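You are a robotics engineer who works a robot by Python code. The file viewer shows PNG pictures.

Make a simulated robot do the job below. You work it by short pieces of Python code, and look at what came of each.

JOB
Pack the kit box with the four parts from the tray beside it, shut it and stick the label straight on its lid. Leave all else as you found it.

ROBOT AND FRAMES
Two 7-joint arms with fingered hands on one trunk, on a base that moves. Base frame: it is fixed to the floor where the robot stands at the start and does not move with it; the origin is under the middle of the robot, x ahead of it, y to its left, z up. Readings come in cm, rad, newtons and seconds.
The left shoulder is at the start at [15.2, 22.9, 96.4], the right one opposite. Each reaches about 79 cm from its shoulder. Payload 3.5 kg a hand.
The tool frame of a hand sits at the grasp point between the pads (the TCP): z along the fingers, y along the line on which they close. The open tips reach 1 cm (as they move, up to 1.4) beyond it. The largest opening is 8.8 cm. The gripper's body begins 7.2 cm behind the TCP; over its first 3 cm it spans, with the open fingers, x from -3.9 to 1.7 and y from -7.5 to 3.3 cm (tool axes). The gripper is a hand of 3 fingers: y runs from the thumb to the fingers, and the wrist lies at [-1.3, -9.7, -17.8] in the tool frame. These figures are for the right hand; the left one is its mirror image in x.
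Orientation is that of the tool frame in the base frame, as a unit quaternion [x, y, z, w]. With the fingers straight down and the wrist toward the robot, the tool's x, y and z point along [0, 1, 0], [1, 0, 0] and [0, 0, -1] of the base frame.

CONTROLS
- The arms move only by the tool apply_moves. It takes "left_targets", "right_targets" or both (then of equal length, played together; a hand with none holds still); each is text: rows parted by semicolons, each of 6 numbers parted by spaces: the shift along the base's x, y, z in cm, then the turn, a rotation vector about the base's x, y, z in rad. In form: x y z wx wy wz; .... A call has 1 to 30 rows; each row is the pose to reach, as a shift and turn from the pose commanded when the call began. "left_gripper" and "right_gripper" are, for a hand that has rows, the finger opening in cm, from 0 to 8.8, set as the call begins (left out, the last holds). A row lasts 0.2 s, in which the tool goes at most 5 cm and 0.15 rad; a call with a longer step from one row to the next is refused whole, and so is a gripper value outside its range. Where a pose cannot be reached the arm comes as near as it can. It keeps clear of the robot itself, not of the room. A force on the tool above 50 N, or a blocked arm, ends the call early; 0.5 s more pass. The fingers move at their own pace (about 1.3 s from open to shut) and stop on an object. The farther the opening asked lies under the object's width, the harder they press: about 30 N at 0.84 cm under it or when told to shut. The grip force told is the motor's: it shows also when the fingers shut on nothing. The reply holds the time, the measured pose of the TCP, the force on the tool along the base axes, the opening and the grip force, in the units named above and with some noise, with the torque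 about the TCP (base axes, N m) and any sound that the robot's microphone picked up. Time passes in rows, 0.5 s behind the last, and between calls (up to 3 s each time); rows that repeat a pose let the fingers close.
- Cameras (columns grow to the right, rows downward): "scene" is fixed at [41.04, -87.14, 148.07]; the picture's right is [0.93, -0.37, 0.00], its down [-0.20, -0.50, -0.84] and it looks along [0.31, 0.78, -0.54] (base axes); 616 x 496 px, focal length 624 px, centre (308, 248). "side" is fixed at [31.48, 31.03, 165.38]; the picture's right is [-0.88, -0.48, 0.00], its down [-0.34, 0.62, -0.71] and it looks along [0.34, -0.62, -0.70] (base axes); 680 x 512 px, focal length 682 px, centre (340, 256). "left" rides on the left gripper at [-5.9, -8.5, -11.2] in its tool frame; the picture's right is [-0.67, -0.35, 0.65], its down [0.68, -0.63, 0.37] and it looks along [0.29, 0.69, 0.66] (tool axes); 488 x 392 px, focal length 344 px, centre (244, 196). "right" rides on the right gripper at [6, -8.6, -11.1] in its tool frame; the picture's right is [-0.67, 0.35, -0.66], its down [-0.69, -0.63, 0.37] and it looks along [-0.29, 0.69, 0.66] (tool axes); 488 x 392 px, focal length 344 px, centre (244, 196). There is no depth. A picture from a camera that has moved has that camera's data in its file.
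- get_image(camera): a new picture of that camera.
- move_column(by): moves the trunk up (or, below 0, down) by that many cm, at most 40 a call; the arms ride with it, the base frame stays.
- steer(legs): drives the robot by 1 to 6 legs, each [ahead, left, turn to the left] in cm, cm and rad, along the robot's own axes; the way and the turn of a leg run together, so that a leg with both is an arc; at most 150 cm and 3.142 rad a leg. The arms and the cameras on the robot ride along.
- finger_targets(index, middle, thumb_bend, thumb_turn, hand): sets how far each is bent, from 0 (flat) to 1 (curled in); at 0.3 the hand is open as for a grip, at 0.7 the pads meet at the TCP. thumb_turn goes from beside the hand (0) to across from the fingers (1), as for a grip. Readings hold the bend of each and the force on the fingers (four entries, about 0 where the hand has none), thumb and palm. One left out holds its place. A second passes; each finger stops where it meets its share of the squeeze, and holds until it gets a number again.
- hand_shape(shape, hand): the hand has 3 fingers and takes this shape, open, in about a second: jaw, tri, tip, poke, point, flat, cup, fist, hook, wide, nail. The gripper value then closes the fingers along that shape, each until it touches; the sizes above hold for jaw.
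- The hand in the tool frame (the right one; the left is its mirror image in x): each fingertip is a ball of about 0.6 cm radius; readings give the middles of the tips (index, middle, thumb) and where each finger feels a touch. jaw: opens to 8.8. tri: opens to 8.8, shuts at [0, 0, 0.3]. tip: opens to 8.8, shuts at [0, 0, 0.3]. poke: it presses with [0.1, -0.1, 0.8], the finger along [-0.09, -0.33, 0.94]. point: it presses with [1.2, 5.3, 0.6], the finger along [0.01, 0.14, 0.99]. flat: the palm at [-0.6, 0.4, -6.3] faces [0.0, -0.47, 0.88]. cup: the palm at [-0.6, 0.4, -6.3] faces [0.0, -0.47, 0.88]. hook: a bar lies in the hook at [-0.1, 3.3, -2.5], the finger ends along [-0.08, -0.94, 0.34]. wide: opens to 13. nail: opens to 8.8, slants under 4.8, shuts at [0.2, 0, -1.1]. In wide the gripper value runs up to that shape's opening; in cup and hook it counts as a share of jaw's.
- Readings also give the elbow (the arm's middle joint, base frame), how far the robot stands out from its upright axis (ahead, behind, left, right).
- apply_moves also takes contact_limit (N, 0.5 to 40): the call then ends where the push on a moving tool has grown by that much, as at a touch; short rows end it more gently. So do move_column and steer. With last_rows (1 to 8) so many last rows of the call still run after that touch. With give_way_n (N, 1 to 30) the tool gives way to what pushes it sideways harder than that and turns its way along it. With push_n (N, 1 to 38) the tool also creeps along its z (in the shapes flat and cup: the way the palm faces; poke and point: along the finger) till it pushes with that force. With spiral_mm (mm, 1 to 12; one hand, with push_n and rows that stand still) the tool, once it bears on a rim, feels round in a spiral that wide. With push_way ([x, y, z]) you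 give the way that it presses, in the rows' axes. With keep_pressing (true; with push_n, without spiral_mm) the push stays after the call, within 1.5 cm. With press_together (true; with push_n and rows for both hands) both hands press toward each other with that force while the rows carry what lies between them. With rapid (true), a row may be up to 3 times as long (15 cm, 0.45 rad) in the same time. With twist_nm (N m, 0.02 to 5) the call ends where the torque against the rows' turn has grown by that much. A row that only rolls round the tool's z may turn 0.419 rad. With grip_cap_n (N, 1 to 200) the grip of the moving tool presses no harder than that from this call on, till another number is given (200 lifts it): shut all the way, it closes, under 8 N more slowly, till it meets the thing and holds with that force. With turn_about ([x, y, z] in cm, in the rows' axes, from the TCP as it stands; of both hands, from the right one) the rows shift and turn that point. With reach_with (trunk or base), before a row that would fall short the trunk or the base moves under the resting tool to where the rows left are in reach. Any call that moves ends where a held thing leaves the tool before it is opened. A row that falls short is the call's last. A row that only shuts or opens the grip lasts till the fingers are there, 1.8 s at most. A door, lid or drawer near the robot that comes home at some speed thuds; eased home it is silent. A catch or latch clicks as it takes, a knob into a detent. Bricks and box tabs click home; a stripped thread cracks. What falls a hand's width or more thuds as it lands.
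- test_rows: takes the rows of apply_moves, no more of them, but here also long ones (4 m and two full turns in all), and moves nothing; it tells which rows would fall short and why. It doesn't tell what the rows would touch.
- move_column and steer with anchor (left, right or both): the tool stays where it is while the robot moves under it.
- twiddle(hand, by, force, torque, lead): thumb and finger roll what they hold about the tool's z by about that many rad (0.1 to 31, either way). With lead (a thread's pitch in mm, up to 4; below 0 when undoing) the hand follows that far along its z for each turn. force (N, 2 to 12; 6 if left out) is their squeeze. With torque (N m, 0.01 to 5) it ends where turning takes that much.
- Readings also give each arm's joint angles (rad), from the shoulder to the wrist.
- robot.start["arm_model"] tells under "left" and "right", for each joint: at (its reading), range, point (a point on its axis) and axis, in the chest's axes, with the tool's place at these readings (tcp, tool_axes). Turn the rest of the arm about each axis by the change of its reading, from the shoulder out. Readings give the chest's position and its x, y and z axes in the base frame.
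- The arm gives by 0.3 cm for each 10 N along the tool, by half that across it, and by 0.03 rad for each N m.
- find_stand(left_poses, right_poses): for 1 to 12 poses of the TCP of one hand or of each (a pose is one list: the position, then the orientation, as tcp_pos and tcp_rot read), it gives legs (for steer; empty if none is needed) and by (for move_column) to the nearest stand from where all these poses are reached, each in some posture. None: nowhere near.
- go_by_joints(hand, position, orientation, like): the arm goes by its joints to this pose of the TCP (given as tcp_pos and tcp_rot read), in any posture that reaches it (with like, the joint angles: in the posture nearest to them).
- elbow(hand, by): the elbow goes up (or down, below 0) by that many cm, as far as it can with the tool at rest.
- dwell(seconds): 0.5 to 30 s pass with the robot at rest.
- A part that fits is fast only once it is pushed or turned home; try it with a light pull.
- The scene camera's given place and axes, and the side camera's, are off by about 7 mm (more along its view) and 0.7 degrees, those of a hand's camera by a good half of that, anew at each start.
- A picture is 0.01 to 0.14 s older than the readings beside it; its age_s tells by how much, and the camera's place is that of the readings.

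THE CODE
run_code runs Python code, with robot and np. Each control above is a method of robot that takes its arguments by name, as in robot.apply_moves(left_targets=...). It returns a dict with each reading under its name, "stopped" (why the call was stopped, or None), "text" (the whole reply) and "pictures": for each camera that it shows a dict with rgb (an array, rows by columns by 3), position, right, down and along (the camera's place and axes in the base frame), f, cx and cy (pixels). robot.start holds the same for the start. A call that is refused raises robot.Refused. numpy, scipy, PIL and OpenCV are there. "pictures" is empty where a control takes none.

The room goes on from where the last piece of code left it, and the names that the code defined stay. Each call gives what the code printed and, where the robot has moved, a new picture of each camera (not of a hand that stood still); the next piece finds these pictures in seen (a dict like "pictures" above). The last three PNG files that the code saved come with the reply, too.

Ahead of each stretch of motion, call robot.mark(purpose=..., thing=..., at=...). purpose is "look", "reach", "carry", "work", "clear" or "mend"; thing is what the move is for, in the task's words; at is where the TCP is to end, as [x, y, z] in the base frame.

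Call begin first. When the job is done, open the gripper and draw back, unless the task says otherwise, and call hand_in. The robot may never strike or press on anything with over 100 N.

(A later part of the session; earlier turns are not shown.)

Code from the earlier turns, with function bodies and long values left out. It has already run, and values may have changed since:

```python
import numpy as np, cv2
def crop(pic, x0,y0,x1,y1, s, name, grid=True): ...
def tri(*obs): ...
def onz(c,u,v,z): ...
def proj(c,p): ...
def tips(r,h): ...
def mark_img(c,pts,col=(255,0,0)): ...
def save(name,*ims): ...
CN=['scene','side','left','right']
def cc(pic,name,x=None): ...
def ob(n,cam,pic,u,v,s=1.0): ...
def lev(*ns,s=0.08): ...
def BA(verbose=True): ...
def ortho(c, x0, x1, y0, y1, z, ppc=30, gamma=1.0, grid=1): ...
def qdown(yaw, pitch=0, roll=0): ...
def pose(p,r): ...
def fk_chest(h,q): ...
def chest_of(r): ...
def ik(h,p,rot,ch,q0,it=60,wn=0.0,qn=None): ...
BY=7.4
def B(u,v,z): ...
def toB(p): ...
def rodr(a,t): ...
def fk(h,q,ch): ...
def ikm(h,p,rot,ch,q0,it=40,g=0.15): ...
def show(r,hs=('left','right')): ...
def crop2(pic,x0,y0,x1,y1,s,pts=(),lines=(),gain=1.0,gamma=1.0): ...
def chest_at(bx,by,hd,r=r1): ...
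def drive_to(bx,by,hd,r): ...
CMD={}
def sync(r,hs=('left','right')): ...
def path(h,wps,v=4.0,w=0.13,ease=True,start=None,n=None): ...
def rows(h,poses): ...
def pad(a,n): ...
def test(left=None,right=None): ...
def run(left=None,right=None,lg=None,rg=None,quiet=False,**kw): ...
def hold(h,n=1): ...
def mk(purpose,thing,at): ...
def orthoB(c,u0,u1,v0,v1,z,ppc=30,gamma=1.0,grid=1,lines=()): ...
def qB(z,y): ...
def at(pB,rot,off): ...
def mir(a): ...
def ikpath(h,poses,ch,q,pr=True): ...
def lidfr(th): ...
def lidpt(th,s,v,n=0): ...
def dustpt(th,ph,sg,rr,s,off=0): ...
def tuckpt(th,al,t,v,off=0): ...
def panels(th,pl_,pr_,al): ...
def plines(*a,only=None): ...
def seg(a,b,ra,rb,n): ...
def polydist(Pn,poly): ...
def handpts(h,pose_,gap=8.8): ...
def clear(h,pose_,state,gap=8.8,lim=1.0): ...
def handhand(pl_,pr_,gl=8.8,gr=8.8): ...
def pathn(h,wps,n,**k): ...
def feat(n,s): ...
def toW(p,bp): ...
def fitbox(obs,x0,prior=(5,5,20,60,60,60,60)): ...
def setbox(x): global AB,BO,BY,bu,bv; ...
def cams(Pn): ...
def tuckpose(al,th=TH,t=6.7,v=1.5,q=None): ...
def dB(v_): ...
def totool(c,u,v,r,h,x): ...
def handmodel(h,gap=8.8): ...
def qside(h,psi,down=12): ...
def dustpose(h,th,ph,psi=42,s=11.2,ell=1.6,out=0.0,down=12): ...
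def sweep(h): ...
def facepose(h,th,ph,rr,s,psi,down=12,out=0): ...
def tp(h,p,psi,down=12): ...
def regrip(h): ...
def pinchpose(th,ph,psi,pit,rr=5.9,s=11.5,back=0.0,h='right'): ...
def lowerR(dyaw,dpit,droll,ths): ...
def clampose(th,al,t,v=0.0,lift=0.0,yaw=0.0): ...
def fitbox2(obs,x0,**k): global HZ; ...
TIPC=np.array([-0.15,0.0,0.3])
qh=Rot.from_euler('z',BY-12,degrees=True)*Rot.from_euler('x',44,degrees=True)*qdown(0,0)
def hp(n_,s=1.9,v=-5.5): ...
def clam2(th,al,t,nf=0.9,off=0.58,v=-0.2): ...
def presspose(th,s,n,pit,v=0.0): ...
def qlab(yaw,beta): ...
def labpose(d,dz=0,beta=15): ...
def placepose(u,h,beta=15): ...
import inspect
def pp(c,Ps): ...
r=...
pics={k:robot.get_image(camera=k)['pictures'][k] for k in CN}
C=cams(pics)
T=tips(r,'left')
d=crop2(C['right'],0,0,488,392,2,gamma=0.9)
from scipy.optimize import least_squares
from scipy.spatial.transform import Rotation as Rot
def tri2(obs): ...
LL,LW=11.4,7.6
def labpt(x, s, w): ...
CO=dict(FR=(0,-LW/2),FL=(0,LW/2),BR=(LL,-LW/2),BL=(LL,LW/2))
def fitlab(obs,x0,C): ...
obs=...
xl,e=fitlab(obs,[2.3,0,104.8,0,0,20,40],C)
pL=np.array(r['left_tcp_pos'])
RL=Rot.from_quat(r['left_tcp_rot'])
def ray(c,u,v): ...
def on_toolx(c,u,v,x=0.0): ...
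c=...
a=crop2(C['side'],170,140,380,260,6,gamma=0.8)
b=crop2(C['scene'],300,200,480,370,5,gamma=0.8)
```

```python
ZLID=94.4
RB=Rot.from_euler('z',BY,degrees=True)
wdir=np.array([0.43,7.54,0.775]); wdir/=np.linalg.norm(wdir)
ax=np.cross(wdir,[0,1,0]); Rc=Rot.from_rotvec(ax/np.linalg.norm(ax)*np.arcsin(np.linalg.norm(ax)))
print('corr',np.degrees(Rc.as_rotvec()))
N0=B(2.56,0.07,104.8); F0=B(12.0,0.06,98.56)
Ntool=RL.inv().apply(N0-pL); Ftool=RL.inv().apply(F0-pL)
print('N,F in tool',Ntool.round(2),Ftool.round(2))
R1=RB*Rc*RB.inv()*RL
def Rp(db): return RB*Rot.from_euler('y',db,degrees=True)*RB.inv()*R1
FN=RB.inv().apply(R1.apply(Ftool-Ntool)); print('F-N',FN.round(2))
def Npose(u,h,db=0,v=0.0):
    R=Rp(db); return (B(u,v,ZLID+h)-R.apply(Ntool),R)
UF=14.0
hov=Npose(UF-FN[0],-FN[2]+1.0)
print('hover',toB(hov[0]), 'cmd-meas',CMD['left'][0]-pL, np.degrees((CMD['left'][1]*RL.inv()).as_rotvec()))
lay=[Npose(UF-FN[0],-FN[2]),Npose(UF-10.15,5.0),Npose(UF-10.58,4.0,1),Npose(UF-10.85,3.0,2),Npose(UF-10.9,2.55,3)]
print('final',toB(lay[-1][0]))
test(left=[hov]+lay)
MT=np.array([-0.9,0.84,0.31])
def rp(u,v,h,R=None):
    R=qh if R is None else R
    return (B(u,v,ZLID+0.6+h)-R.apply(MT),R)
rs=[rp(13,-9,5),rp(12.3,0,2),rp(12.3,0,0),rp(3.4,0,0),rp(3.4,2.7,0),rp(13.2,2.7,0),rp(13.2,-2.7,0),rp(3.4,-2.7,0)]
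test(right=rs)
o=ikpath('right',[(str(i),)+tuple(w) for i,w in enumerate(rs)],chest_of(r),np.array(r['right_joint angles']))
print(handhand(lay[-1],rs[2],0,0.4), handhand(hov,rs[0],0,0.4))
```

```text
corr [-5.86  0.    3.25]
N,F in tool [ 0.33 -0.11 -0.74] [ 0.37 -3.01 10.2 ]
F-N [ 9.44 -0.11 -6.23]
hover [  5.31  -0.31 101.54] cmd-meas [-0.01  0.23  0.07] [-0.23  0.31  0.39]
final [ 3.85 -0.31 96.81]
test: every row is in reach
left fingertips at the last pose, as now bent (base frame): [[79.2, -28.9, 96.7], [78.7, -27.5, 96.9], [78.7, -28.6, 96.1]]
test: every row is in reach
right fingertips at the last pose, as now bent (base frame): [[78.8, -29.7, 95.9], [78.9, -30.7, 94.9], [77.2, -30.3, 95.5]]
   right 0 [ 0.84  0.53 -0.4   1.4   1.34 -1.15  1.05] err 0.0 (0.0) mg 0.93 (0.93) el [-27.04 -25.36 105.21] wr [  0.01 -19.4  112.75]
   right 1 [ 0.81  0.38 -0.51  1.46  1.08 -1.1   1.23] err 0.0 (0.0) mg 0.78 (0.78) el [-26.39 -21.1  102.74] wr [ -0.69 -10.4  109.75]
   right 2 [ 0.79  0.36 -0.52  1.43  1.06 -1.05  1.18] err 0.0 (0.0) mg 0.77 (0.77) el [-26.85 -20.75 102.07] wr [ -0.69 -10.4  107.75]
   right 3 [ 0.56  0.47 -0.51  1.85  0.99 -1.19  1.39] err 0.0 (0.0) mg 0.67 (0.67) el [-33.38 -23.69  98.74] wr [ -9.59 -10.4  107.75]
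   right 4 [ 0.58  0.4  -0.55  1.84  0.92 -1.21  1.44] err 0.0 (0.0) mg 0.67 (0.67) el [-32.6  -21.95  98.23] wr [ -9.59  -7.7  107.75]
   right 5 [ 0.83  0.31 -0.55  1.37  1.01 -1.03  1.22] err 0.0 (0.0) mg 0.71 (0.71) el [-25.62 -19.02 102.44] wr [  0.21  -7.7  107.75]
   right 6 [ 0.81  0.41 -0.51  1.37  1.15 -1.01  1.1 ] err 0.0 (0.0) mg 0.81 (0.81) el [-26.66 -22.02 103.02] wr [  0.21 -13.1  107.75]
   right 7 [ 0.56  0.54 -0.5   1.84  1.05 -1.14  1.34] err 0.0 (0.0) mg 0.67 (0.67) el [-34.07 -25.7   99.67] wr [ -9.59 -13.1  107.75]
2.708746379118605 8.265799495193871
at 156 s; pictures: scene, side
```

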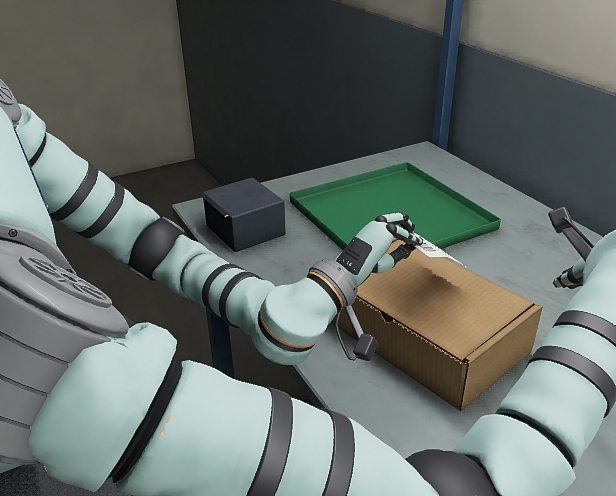

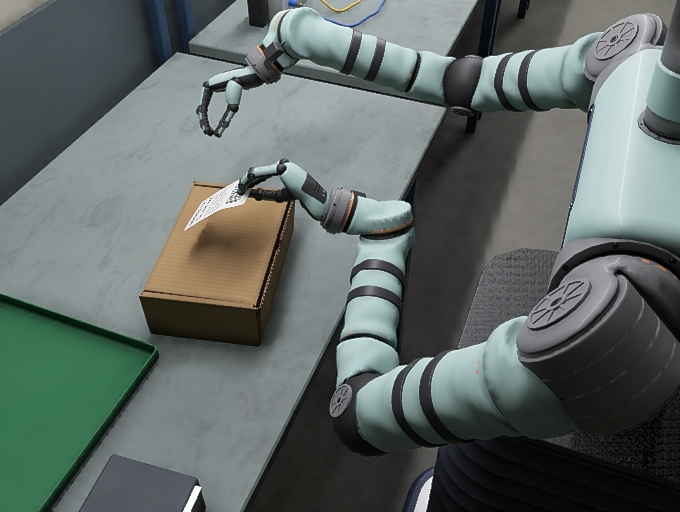

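```python
sync(r,('left',))
P=path('left',[hov],v=1.2,w=0.04)
print(len(P))
mk('carry','label',lay[-1][0])
r=run(left=P)
pics={k:robot.get_image(camera=k)['pictures'][k] for k in CN}
C=cams(pics); T=tips(r,'left')
```

```text
5
t 157.0 stopped: None
left [ 80.16 -27.77 101.42] B [  5.45  -0.19 101.42] rot [0.423, 0.697, 0.462, 0.349] F [0.6, 0.4, -0.5] gap 0.01 grip 9.7 
   q [ 0.72  0.01 -1.05  1.4  -0.73 -1.85  2.18] el [47.0, -9.83, 98.38] ff [7.1, 3.2, 0.1, 0.0, 9.6, 0.0]
  > left_touch: [[-0.57, -0.21, 0.26], [0.97, -0.01, 0.28], [-0.07, -0.24, 0.26]]
  > left joints allow a turn about the tool's z of: [4.189, -0.349]
at 157 s; pictures: scene, left, side
```

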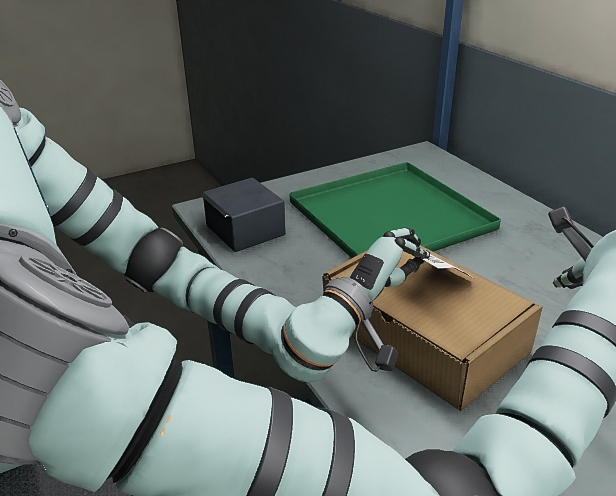

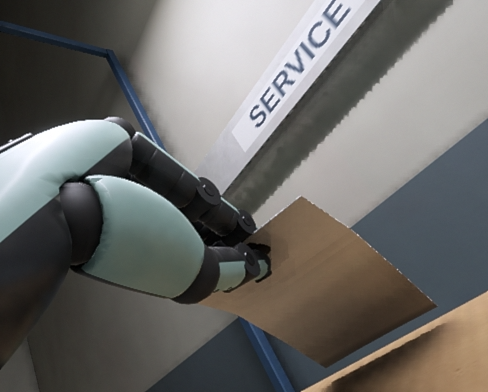

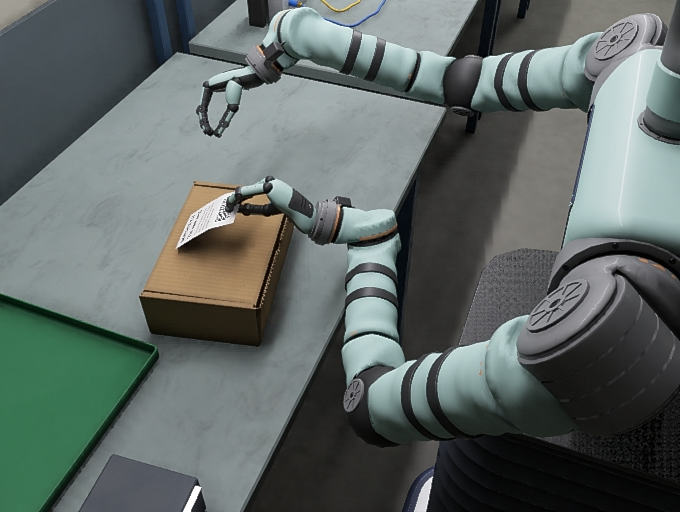

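```python
tgtc=[B(u,v,ZLID+0.2) for u in (2.6,14.0) for v in (-3.8,3.8)]
a=crop2(C['scene'],385,215,495,305,9,pts=tgtc,gamma=0.9)
b=crop2(C['side'],160,175,270,270,9,pts=tgtc,gamma=0.9)
c=crop2(C['left'],170,180,460,385,4,pts=list(T),gamma=0.7)
save('b1.png',a,b); save('c1.png',c)
```

```text
at 157 s; pictures: b1.png, c1.png
```

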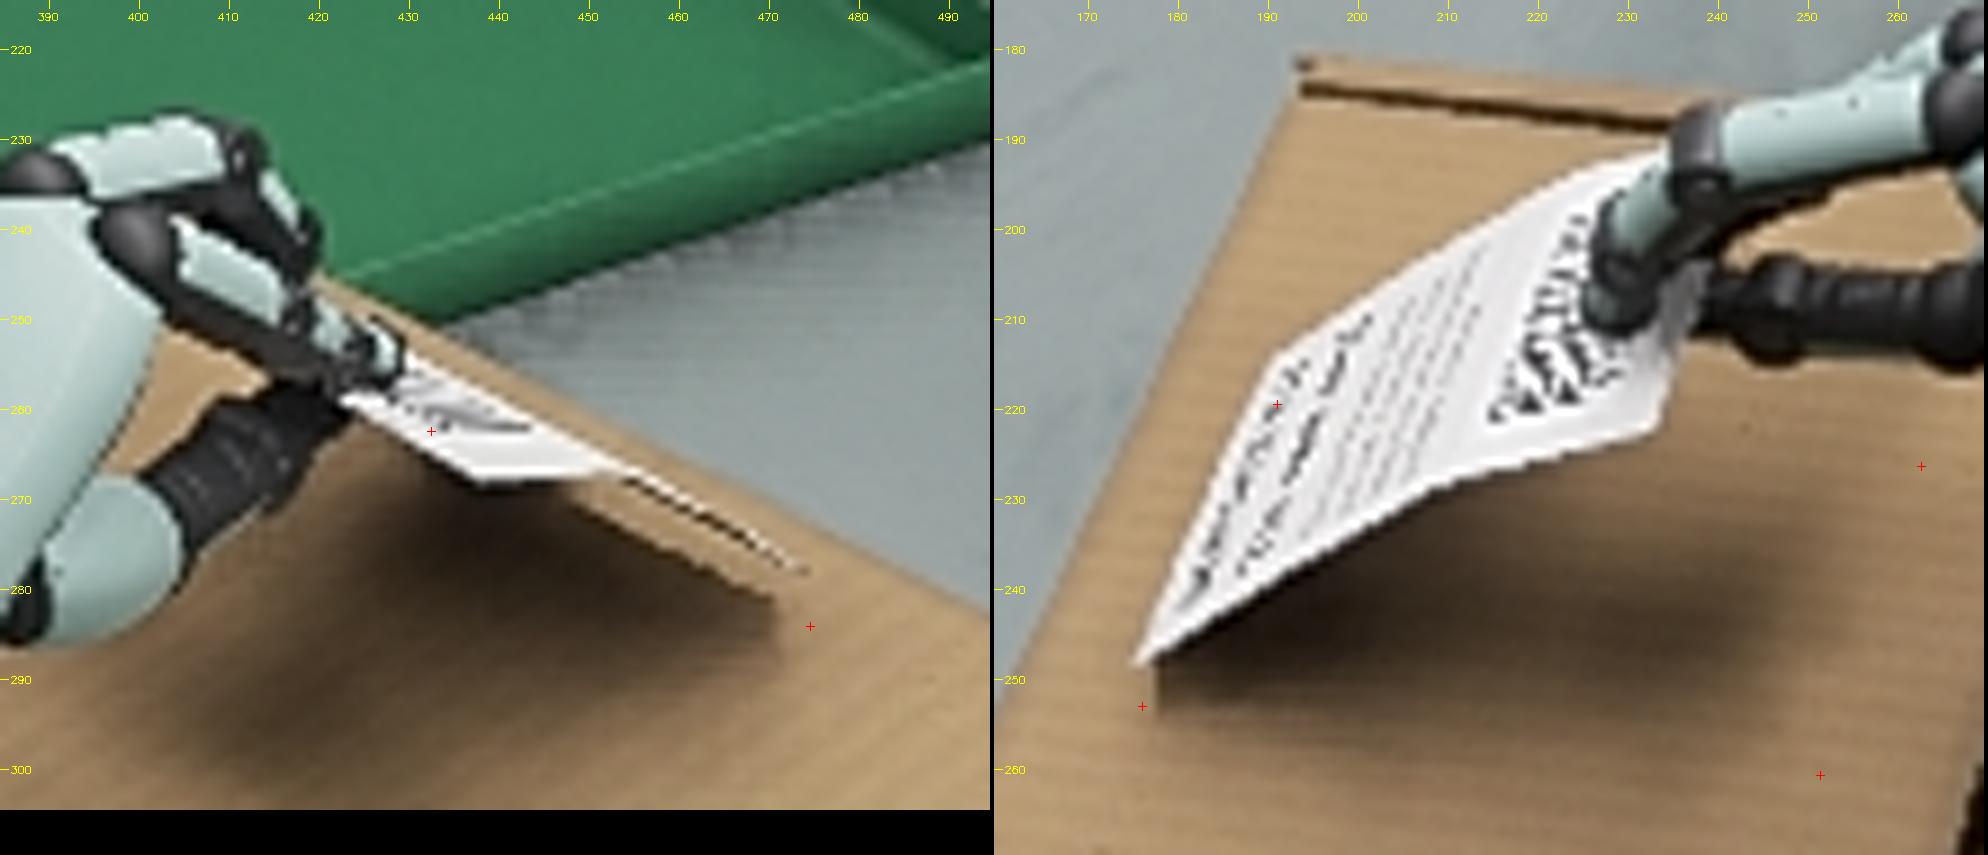

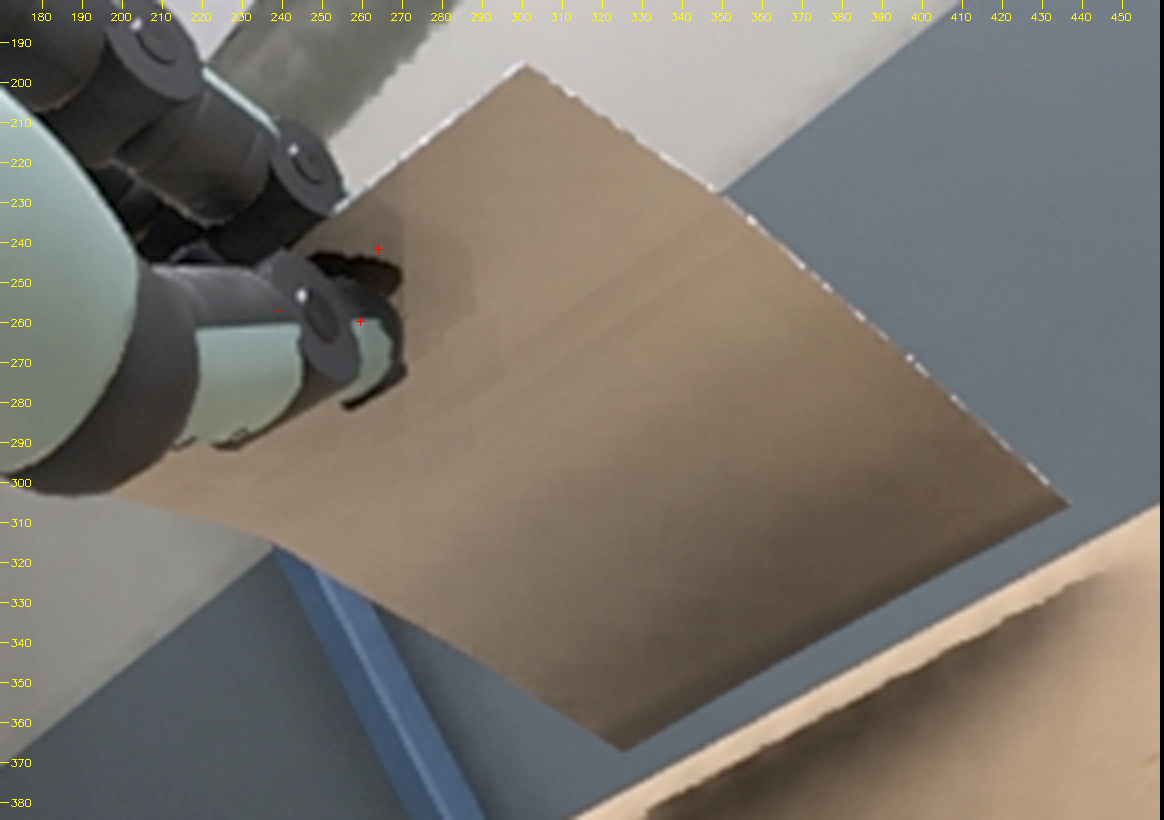

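```python
obs=[('scene','FR',437.8,268.8),('left','FR',300.5,194.5),('left','BR',437.3,305.7),('side','BR',190.8,213.7),('left','BL',325.7,367.2),('side','BL',174.7,248.7),('side','FL',233.3,222.3),('scene','BR',475,278.8)]
xl,e=fitlab(obs,[4.6,0,101.6,0,0,23,40],C)
print(xl.round(2),e.round(1))
for n in CO: print(n,toB(labpt(xl,*CO[n])).round(2))
for n,o in dict(FR=[('scene',437.8,268.8),('left',300.5,194.5)],BR=[('left',437.3,305.7),('side',190.8,213.7)],BL=[('left',325.7,367.2),('side',174.7,248.7)]).items():
    p,e=tri2(o); print(n,toB(p).round(2),e.round(1))
```

```text
[  4.59   0.11 101.68  -0.3    0.23  25.88  38.36] [ 0.3  0.  -0.  -0.5 -0.  -0.6 -0.2  2.8 -0.1 -1.   0.5  1.3 -0.2  1.9  0.4  1.2]
FR [  4.56  -3.69 101.66]
FL [  4.61   3.91 101.69]
BR [14.   -3.74 95.36]
BL [14.06  3.86 95.39]
FR [  4.55  -3.68 101.65] [ 0.2  0.1 -0.1  0. ]
BR [13.95 -3.76 95.38] [ 0.1 -0.9  0.2  2.7]
BL [14.07  3.87 95.36] [ 0.2 -0.6  0.4  1.4]
at 157 s; pictures: none, as the robot has not moved
```

```python
R1=Rot.from_euler('z',0.4,degrees=True)*Rot.from_quat(r['left_tcp_rot'])
sync(r,('left','right'))
lay=[Npose(UF-9.44,6.25),Npose(UF-10.15,5.0),Npose(UF-10.58,4.0,1),Npose(UF-10.85,3.0,2),Npose(UF-10.9,2.6,2.5)]
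PL=path('left',lay,n=9)
PR=path('right',[rp(12.8,-10,5),rp(12.5,-6.5,3.2)],n=9)
print(len(PL),len(PR),[round(handhand(a,b,0,0.4),1) for a,b in zip(PL,PR)])
tt=robot.test_rows(left_targets=rows('left',PL),right_targets=rows('right',PR)); print(tt['text'])
if 'every row is in reach' in tt['text']:
    mk('carry','label',lay[-1][0])
    r=run(left=PL,right=PR)
pics={k:robot.get_image(camera=k)['pictures'][k] for k in CN}
C=cams(pics); T=tips(r,'left')
print(toB(T[2]))
```

```text
9 9 [np.float64(15.1), np.float64(13.6), np.float64(12.4), np.float64(11.2), np.float64(10.1), np.float64(9.1), np.float64(8.1), np.float64(7.5), np.float64(7.3)]
every row is in reach
left fingertips at the last pose, as now bent (base frame): [[79.2, -28.8, 97.0], [78.6, -27.4, 97.1], [78.7, -28.6, 96.3]]
right fingertips at the last pose, as now bent (base frame): [[88.8, -30.2, 99.2], [89.0, -31.2, 98.2], [87.2, -30.8, 98.8]]
t 159.3 stopped: None
left [ 78.72 -28.39  96.96] B [ 3.88 -0.27 96.96] rot [0.424, 0.708, 0.452, 0.338] F [0.4, -0.7, 0.2] gap 0.01 grip 10.2 
   q [ 0.66 -0.03 -1.08  1.3  -0.75 -1.88  2.29] el [45.31, -10.98, 97.36] ff [7.2, 3.1, 0.0, 0.0, 10.1, 0.0]
right [ 88.15 -30.84  98.98] B [11.85 -5.88 98.98] rot [0.602, 0.705, 0.244, -0.285] F [-0.6, 0.5, -0.1] gap 0.43 grip 0.0 
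   q [ 0.81  0.49 -0.43  1.45  1.25 -1.12  1.09] el [57.98, -61.83, 104.18] ff [0.0, 0.1, 0.1, 0.0, 0.1, 0.0]
  > left_touch: [[-0.56, -0.22, 0.35], [1.07, -0.01, 0.29], [-0.15, -0.15, 0.1]]
  > left joints allow a turn about the tool's z of: [4.189, -0.175]
  > right joints allow a turn about the tool's z of: [1.92, -1.396]
[ 3.85 -0.43 96.37]
at 159 s; pictures: scene, right, left, side
```

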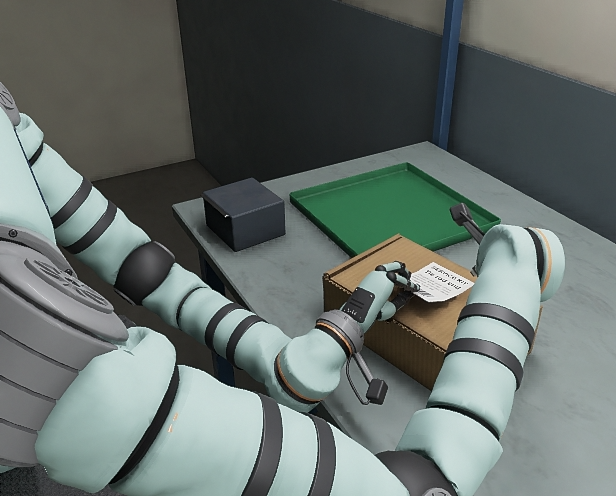

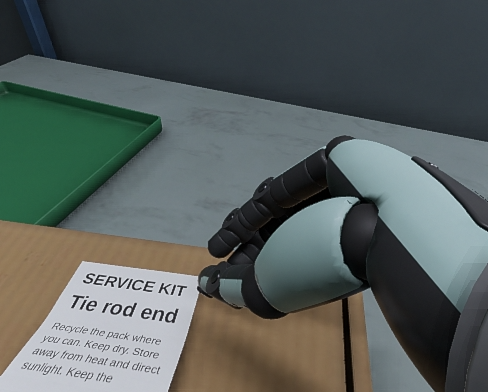

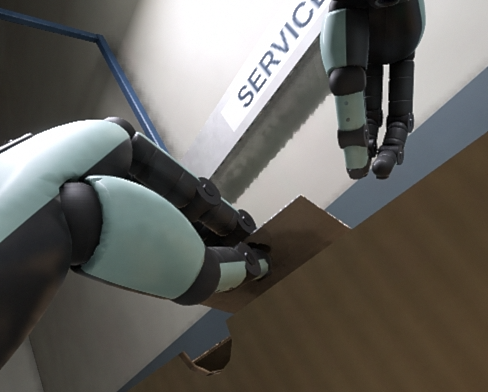

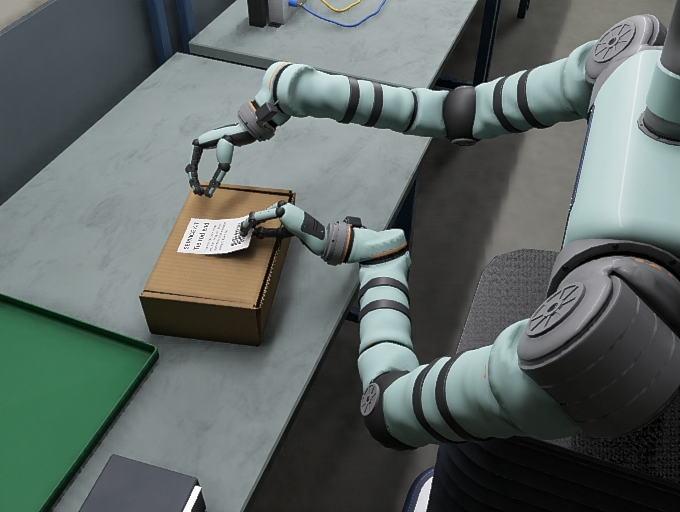

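```python
tl=[B(u,v,ZLID+0.2) for u,v in ((2.6,-3.8),(14,-3.8),(14,3.8),(2.6,3.8))]
a=crop2(C['scene'],385,235,495,325,9,pts=tl,gamma=0.9)
b=crop2(C['side'],165,190,285,280,8,pts=tl,gamma=0.9)
c=crop2(C['left'],170,140,460,385,4,gamma=0.7)
d=crop2(C['right'],0,150,300,392,3,pts=[p-np.array([0,0,.2]) for p in tl],gamma=0.9)
save('b1.png',a,b); save('c1.png',c); save('d1.png',d)
```

```text
at 159 s; pictures: b1.png, c1.png, d1.png
```

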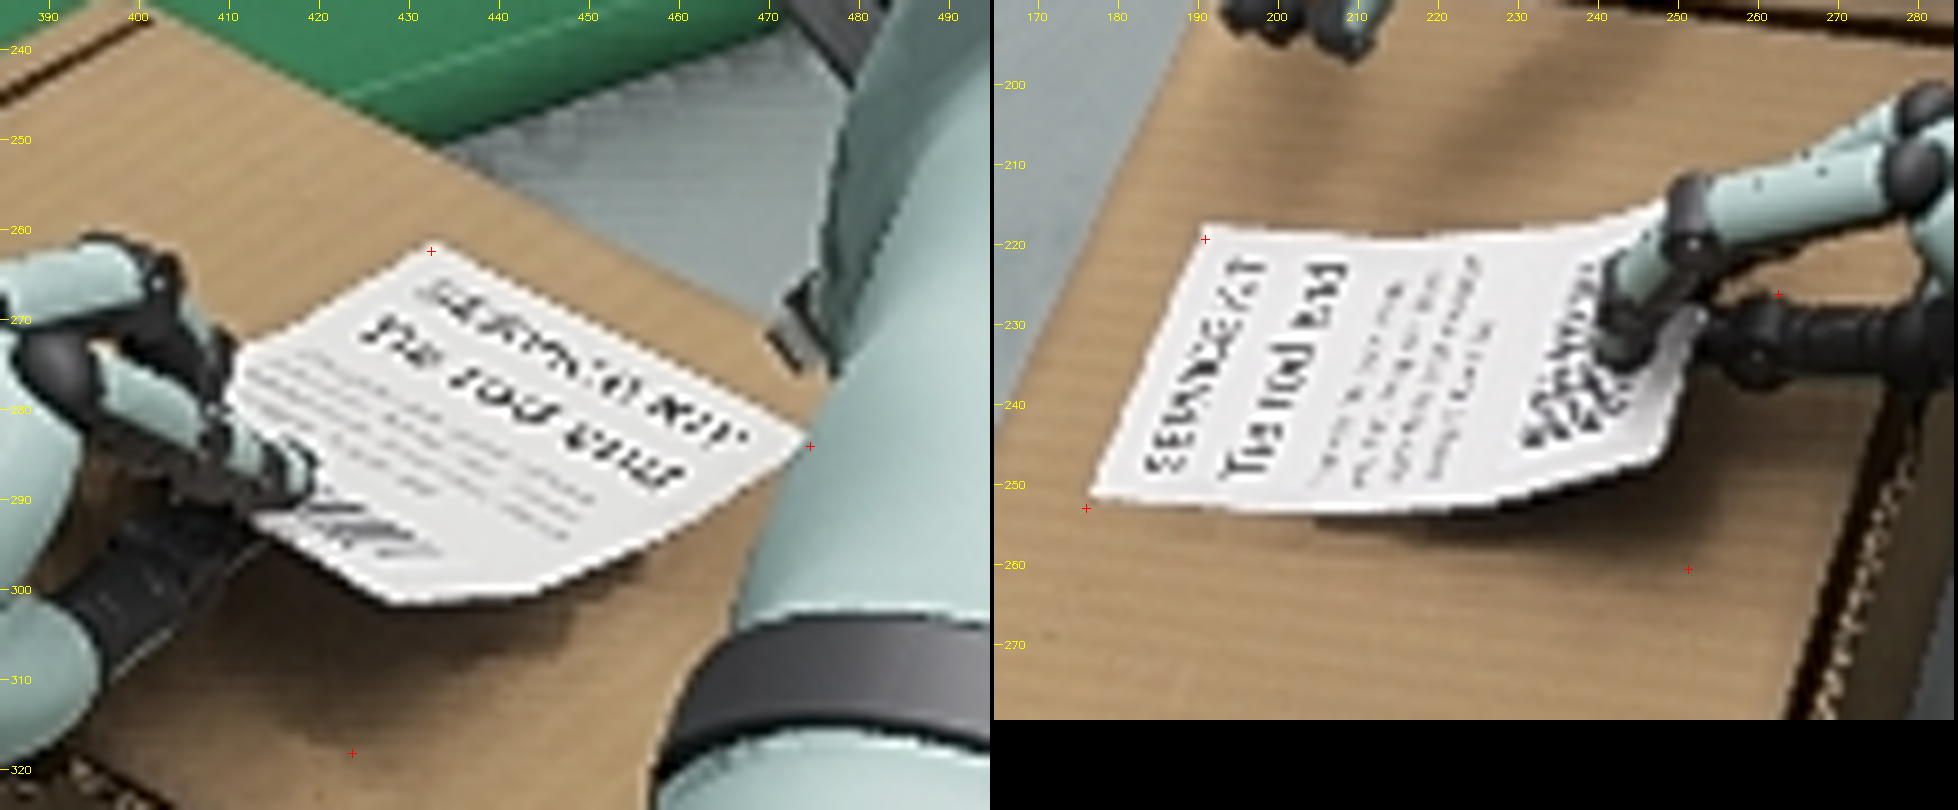

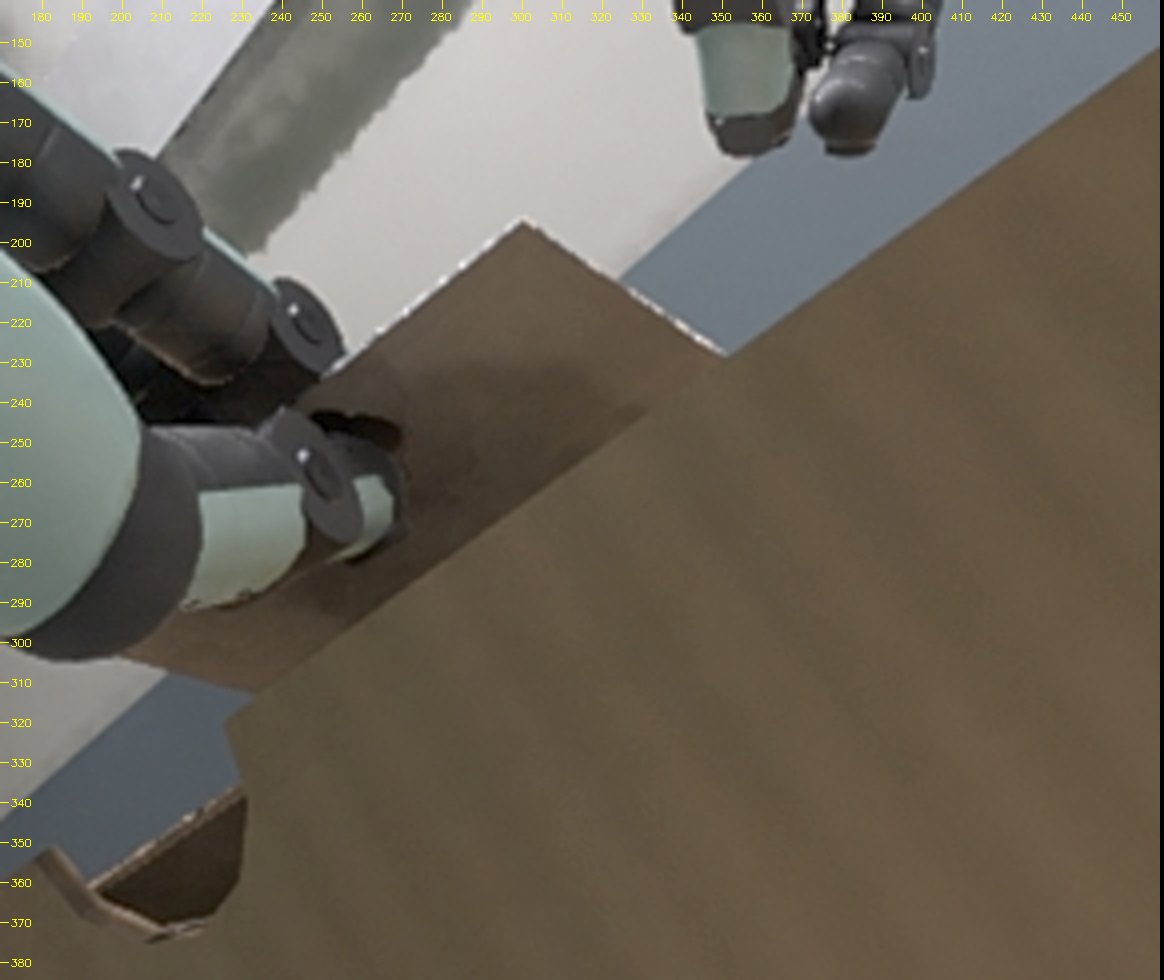

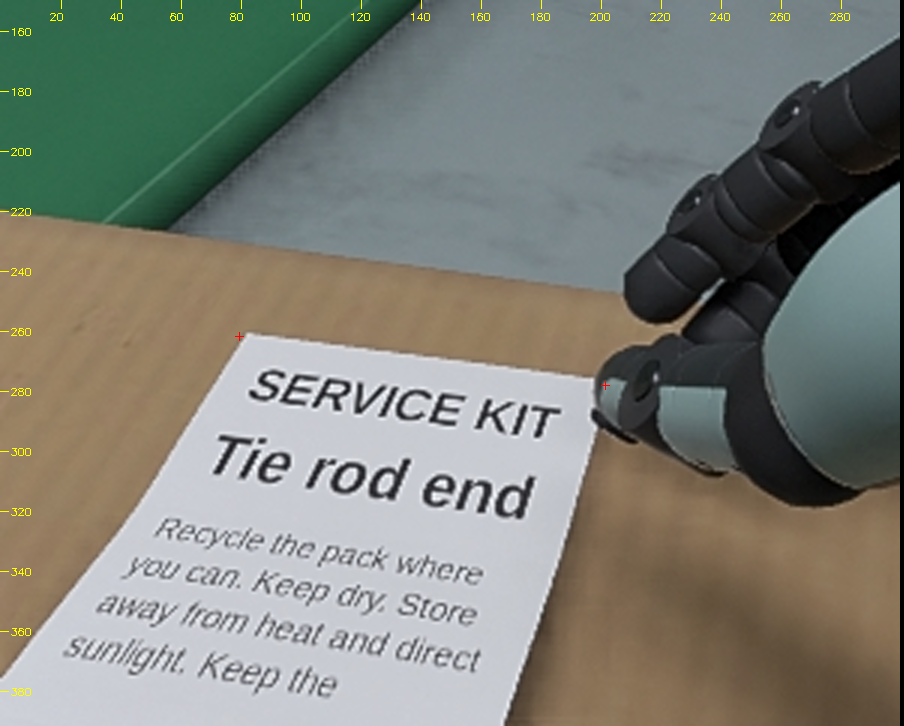

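```python
mk('work','label',rp(12.5,0,0)[0])
P=path('right',[rp(12.5,-2,2.2),rp(12.5,0,0.9)],v=2.2)
print([round(handhand(CMD['left'],b,0,0.4),1) for b in P])
r=run(right=P)
P=path('right',[rp(12.5,0,-0.6)],v=0.25,ease=False)
r=run(right=P,contact_limit=4)
print(toB(tips(r,'right')[1]), r['right_touch'] if 'right_touch' in r else None)
```

```text
[np.float64(6.6), np.float64(5.4), np.float64(4.3), np.float64(3.6), np.float64(3.3)]
t 161.3 stopped: None
right [ 85.78 -24.88  96.62] B [11.73  0.53 96.62] rot [0.602, 0.705, 0.244, -0.285] F [1.4, -0.9, 0.2] gap 0.43 grip 0.0 
   q [ 0.79  0.37 -0.5   1.45  1.07 -1.07  1.19] el [57.43, -58.05, 102.42] ff [0.2, 0.0, 0.0, 0.0, 0.1, 0.0]
  > left_touch: [[-0.58, -0.17, 0.34], [1.03, -0.03, 0.17], [-0.11, -0.17, 0.21]]
  > right joints allow a turn about the tool's z of: [1.745, -1.396]
right resync; off by 0.92 cm 0.006 rad
t 162.9 stopped: stopped in row 6 (right hand): the force on the tool changed by as much as was asked; the commanded pose now lies on the row's line, as far along as the tool got
right [ 85.92 -24.92  96.15] B [11.84  0.45 96.15] rot [0.602, 0.705, 0.244, -0.284] F [-0.1, -0.4, 2.5] gap 0.38 grip 0.0 
   q [ 0.79  0.36 -0.51  1.44  1.06 -1.06  1.18] el [57.38, -58.28, 102.21] ff [0.1, 2.4, 0.1, 0.0, 0.0, 0.0]
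  > left_touch: [[-0.63, -0.24, 0.22], [0.95, -0.08, 0.22], [-0.1, -0.18, 0.22]]
  > right_touch: [-, [-1.33, 0.49, 0.95], -]
  > right joints allow a turn about the tool's z of: [1.745, -1.396]
  > stopped in row 6 (right hand): the force on the tool changed by as much as was asked; the commanded pose now lies on the row's line, as far along as the tool got
[12.5  -0.11 95.27] [None, [-1.33, 0.49, 0.95], None]
at 163 s; pictures: scene, right, side
```

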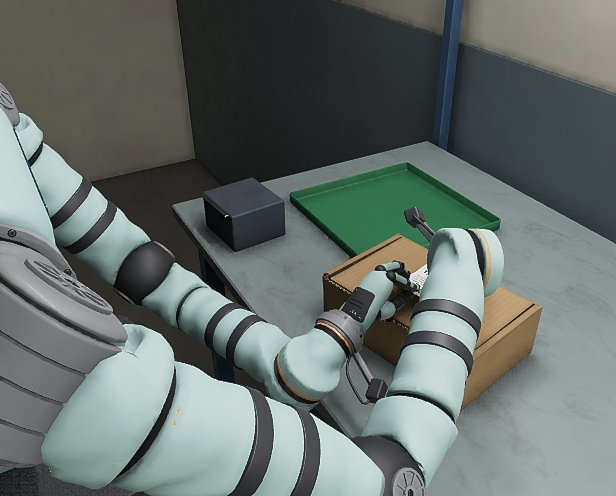

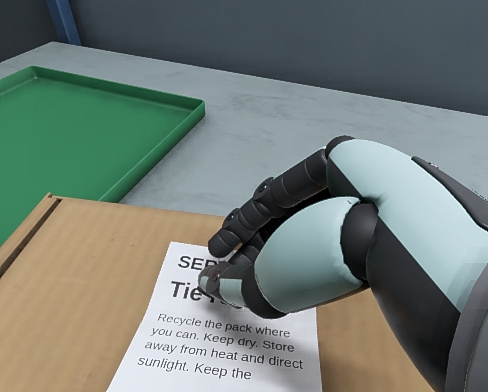

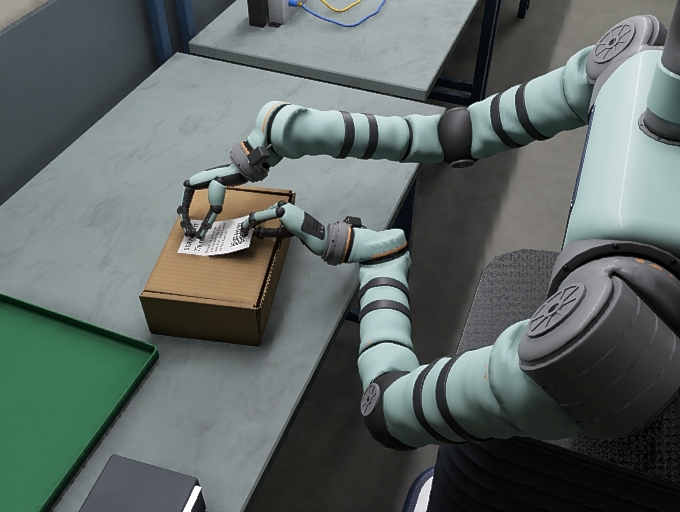

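```python
pL=CMD['left'][0]; RLc=CMD['left'][1]
TH=np.array([0.0,-0.7,0.3])
def lp(u,v,h,yaw,beta):
    R=qlab(yaw,beta); return (B(u,v,ZLID+0.7+h)-R.apply(TH),R)
wipe=[(12.5,0),(3.5,0),(3.5,2.7),(13.1,2.7),(13.1,-2.7),(3.5,-2.7)]
for yaw,beta in ((BY,40),(BY-12,40),(BY-20,45),(BY-12,50)):
    seq=[(pL-3.2*RB.apply([1,0,0])+[0,0,0.1],RLc),lp(0.3,4,3,(BY+yaw)/2,(22+beta)/2),lp(3.5,8.3,1.2,yaw,beta),lp(3.5,8.3,0,yaw,beta)]
    print(yaw,beta,[round(handhand(seq[-1],rp(u,v,0.25),1.2,0.4),1) for u,v in wipe],[round(handhand(s,CMD['right'],1.2,0.4),1) for s in seq])
    test(left=seq)
```

```text
20.618299708621358 40 [np.float64(8.2), np.float64(5.8), np.float64(3.2), np.float64(6.6), np.float64(10.8), np.float64(8.5)] [np.float64(5.3), np.float64(5.2), np.float64(8.0), np.float64(8.4)]
test: every row is in reach
left fingertips at the last pose, as now bent (base frame): [[76.0, -20.9, 95.8], [75.5, -19.4, 96.0], [75.3, -20.6, 95.3]]
8.618299708621358 40 [np.float64(8.1), np.float64(5.6), np.float64(2.9), np.float64(6.5), np.float64(10.6), np.float64(8.3)] [np.float64(5.3), np.float64(5.3), np.float64(8.3), np.float64(8.3)]
test: every row is in reach
left fingertips at the last pose, as now bent (base frame): [[75.9, -21.0, 95.8], [75.7, -19.4, 96.0], [75.3, -20.6, 95.3]]
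0.6182997086213575 45 [np.float64(8.0), np.float64(5.4), np.float64(2.8), np.float64(6.4), np.float64(10.5), np.float64(8.1)] [np.float64(5.3), np.float64(5.2), np.float64(8.1), np.float64(8.1)]
test: every row is in reach
left fingertips at the last pose, as now bent (base frame): [[75.9, -21.1, 95.7], [75.9, -19.5, 95.9], [75.3, -20.6, 95.3]]
8.618299708621358 50 [np.float64(7.9), np.float64(5.6), np.float64(2.9), np.float64(6.3), np.float64(10.5), np.float64(8.3)] [np.float64(5.3), np.float64(5.0), np.float64(8.0), np.float64(8.1)]
test: every row is in reach
left fingertips at the last pose, as now bent (base frame): [[76.0, -21.0, 95.7], [75.8, -19.4, 95.9], [75.3, -20.6, 95.3]]
at 163 s; pictures: scene, side
```

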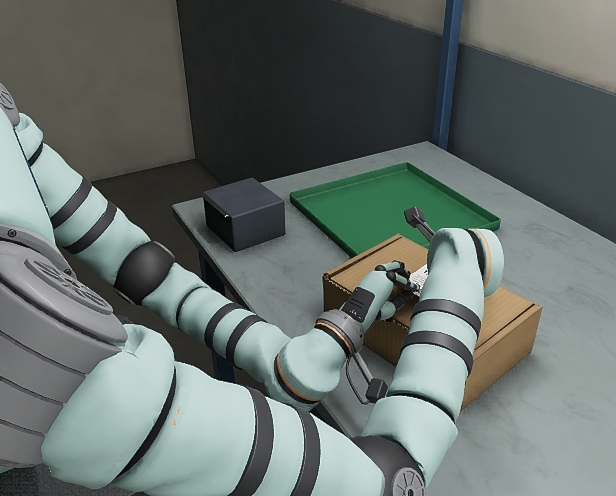

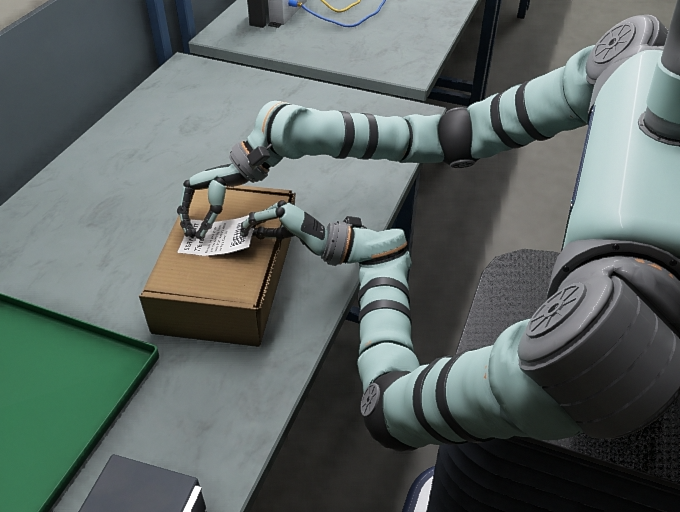

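```python
mk('work','label',CMD['right'][0])
r=run(right=hold('right',4),push_n=7,push_way=[0,0,-1],keep_pressing=True)
sync(r,('right',))
back=(pL-3.3*RB.apply([1,0,0])+np.array([0,0,0.15]),RLc)
mk('clear','label',back[0])
P=hold('left',2)+path('left',[back],v=1.0)
r=run(left=P,lg=1.3)
show(r)
pics={k:robot.get_image(camera=k)['pictures'][k] for k in CN}
C=cams(pics); T=tips(r,'left'); print([toB(t).round(2) for t in T])
```

```text
right resync; off by 0.06 cm 0.002 rad
t 164.1 stopped: None
right [ 85.92 -24.96  96.11] B [11.83  0.41 96.11] rot [0.602, 0.705, 0.245, -0.284] F [-0.3, 0.7, 7.3] gap 0.38 grip 0.0 
   q [ 0.79  0.36 -0.51  1.43  1.06 -1.05  1.17] el [57.38, -58.28, 102.21] ff [0.1, 7.3, 0.1, 0.0, 0.1, 0.0]
  > left_mean force: [-0.08, 0.03, -0.07]
  > left_touch: [[-0.56, -0.16, 0.33], [1.05, -0.13, 0.14], [-0.08, -0.26, 0.14]]
  > right_mean force: [0.08, 0.43, 6.07]
  > right_touch: [-, [-1.24, 0.46, 0.91], -]
  > right joints allow a turn about the tool's z of: [1.745, -1.396]
t 167.6 stopped: None
left [ 75.48 -29.58  96.95] B [ 0.43 -0.24 96.95] rot [0.424, 0.707, 0.453, 0.339] F [-0.3, -0.7, 0.0] gap 1.31 grip 0.0 
   q [ 0.63 -0.03 -1.15  1.37 -0.71 -1.98  2.29] el [44.34, -11.13, 96.47] ff [0.0, 0.0, 0.1, 0.0, 0.0, 0.1]
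  > right_touch: [-, [-1.28, 0.6, 0.81], -]
  > left joints allow a turn about the tool's z of: [4.014, -0.175]
t 167.6 stopped: None
left [ 75.48 -29.58  96.95] B [ 0.43 -0.24 96.95] rot [0.424, 0.707, 0.453, 0.339] F [-0.3, -0.7, 0.0] gap 1.31 grip 0.0 
   q [ 0.63 -0.03 -1.15  1.37 -0.71 -1.98  2.29] el [44.34, -11.13, 96.47] ff [0.0, 0.0, 0.1, 0.0, 0.0, 0.1]
right [ 85.67 -24.94  96.24] B [11.6   0.52 96.24] rot [0.602, 0.705, 0.244, -0.284] F [-2.6, -1.1, 8.0] gap 0.39 grip 0.1 
   q [ 0.79  0.36 -0.51  1.44  1.06 -1.06  1.18] el [57.19, -58.27, 102.13] ff [0.0, 7.6, 0.0, 0.0, 0.0, 0.1]
  > right_touch: [-, [-1.28, 0.6, 0.81], -]
  > left joints allow a turn about the tool's z of: [4.014, -0.175]
[array([ 1.23, -0.62, 97.99]), array([ 1.02,  0.94, 97.89]), array([ 0.38, -0.44, 95.6 ])]
at 168 s; pictures: scene, left, side
```

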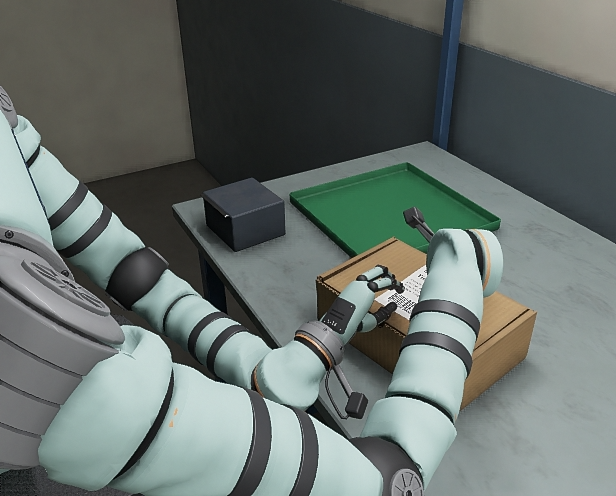

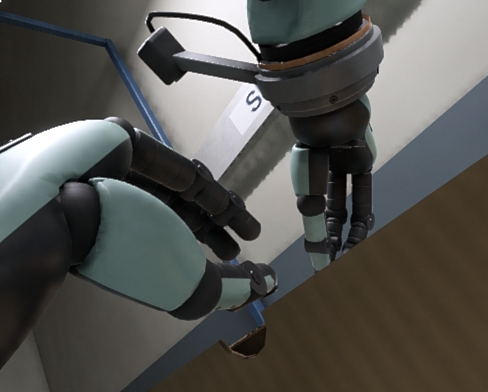

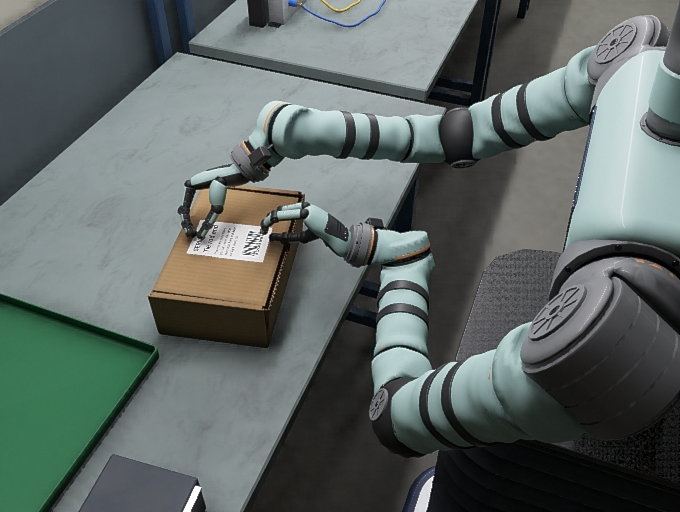

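```python
b=crop2(C['side'],165,190,305,280,8,pts=tl,gamma=0.9)
a=crop2(C['scene'],350,235,460,335,7,pts=tl,gamma=0.9)
save('b1.png',b,a)
```

```text
at 168 s; pictures: b1.png
```

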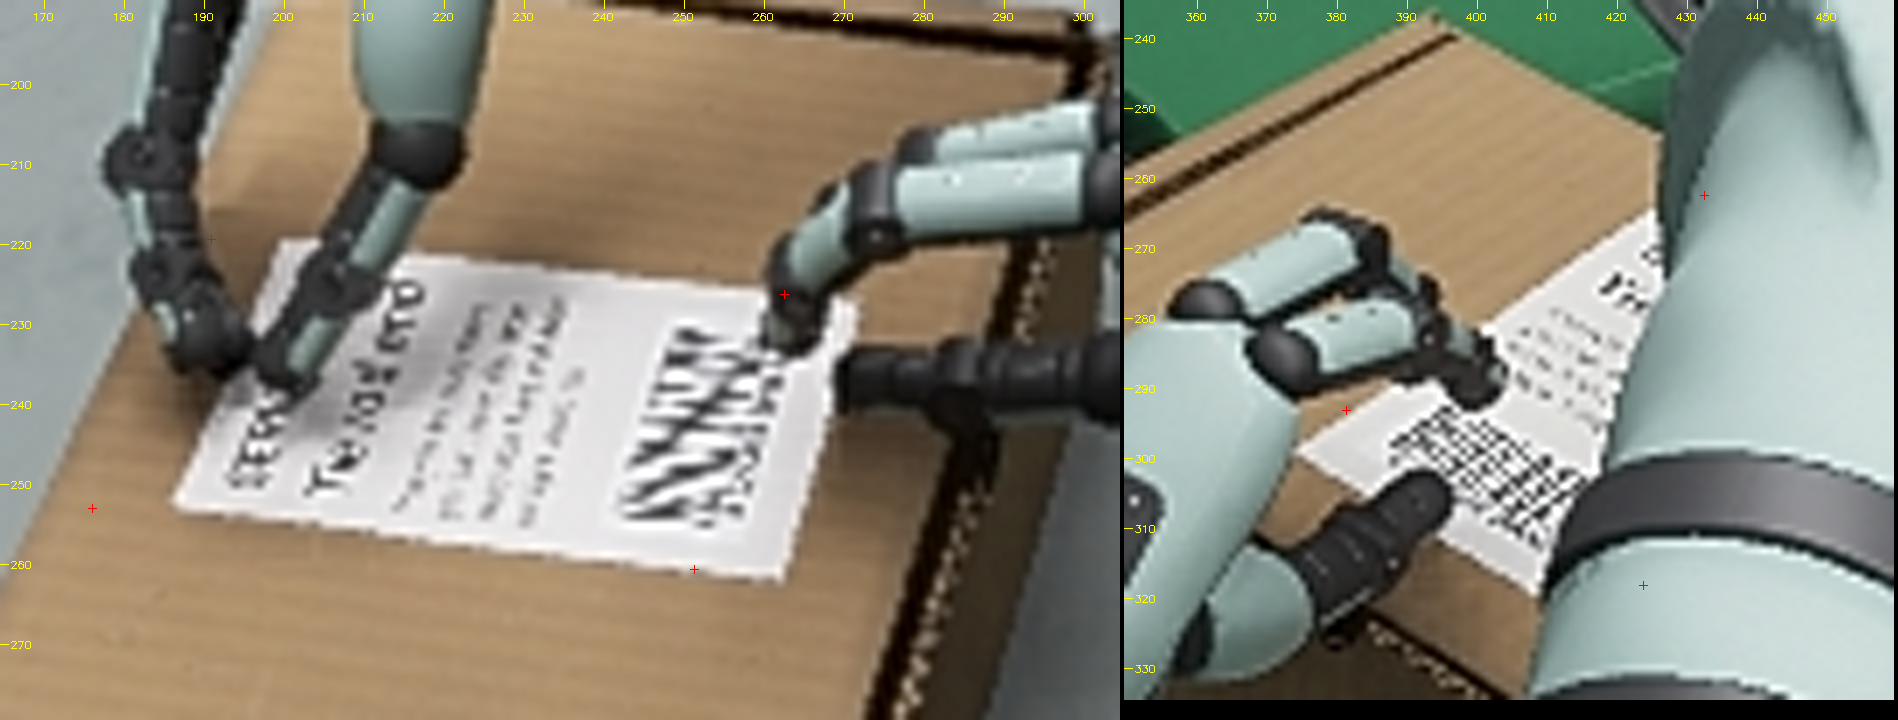

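```python
a=crop2(C['side'],125,170,320,360,5,gamma=0.8)
b=crop2(C['scene'],305,225,555,415,4,gamma=0.8)
save('b1.png',a,b)
S0={k:cc(robot.start['pictures'][k],k) for k in ('scene','side')}
a=crop2(S0['side'],60,130,330,380,4,gamma=0.8)
b=crop2(S0['scene'],300,170,590,430,3,gamma=0.8)
save('c1.png',a,b)
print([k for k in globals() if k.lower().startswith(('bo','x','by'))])
```

```text
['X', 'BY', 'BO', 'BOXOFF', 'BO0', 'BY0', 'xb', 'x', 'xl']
at 168 s; pictures: b1.png, c1.png
```

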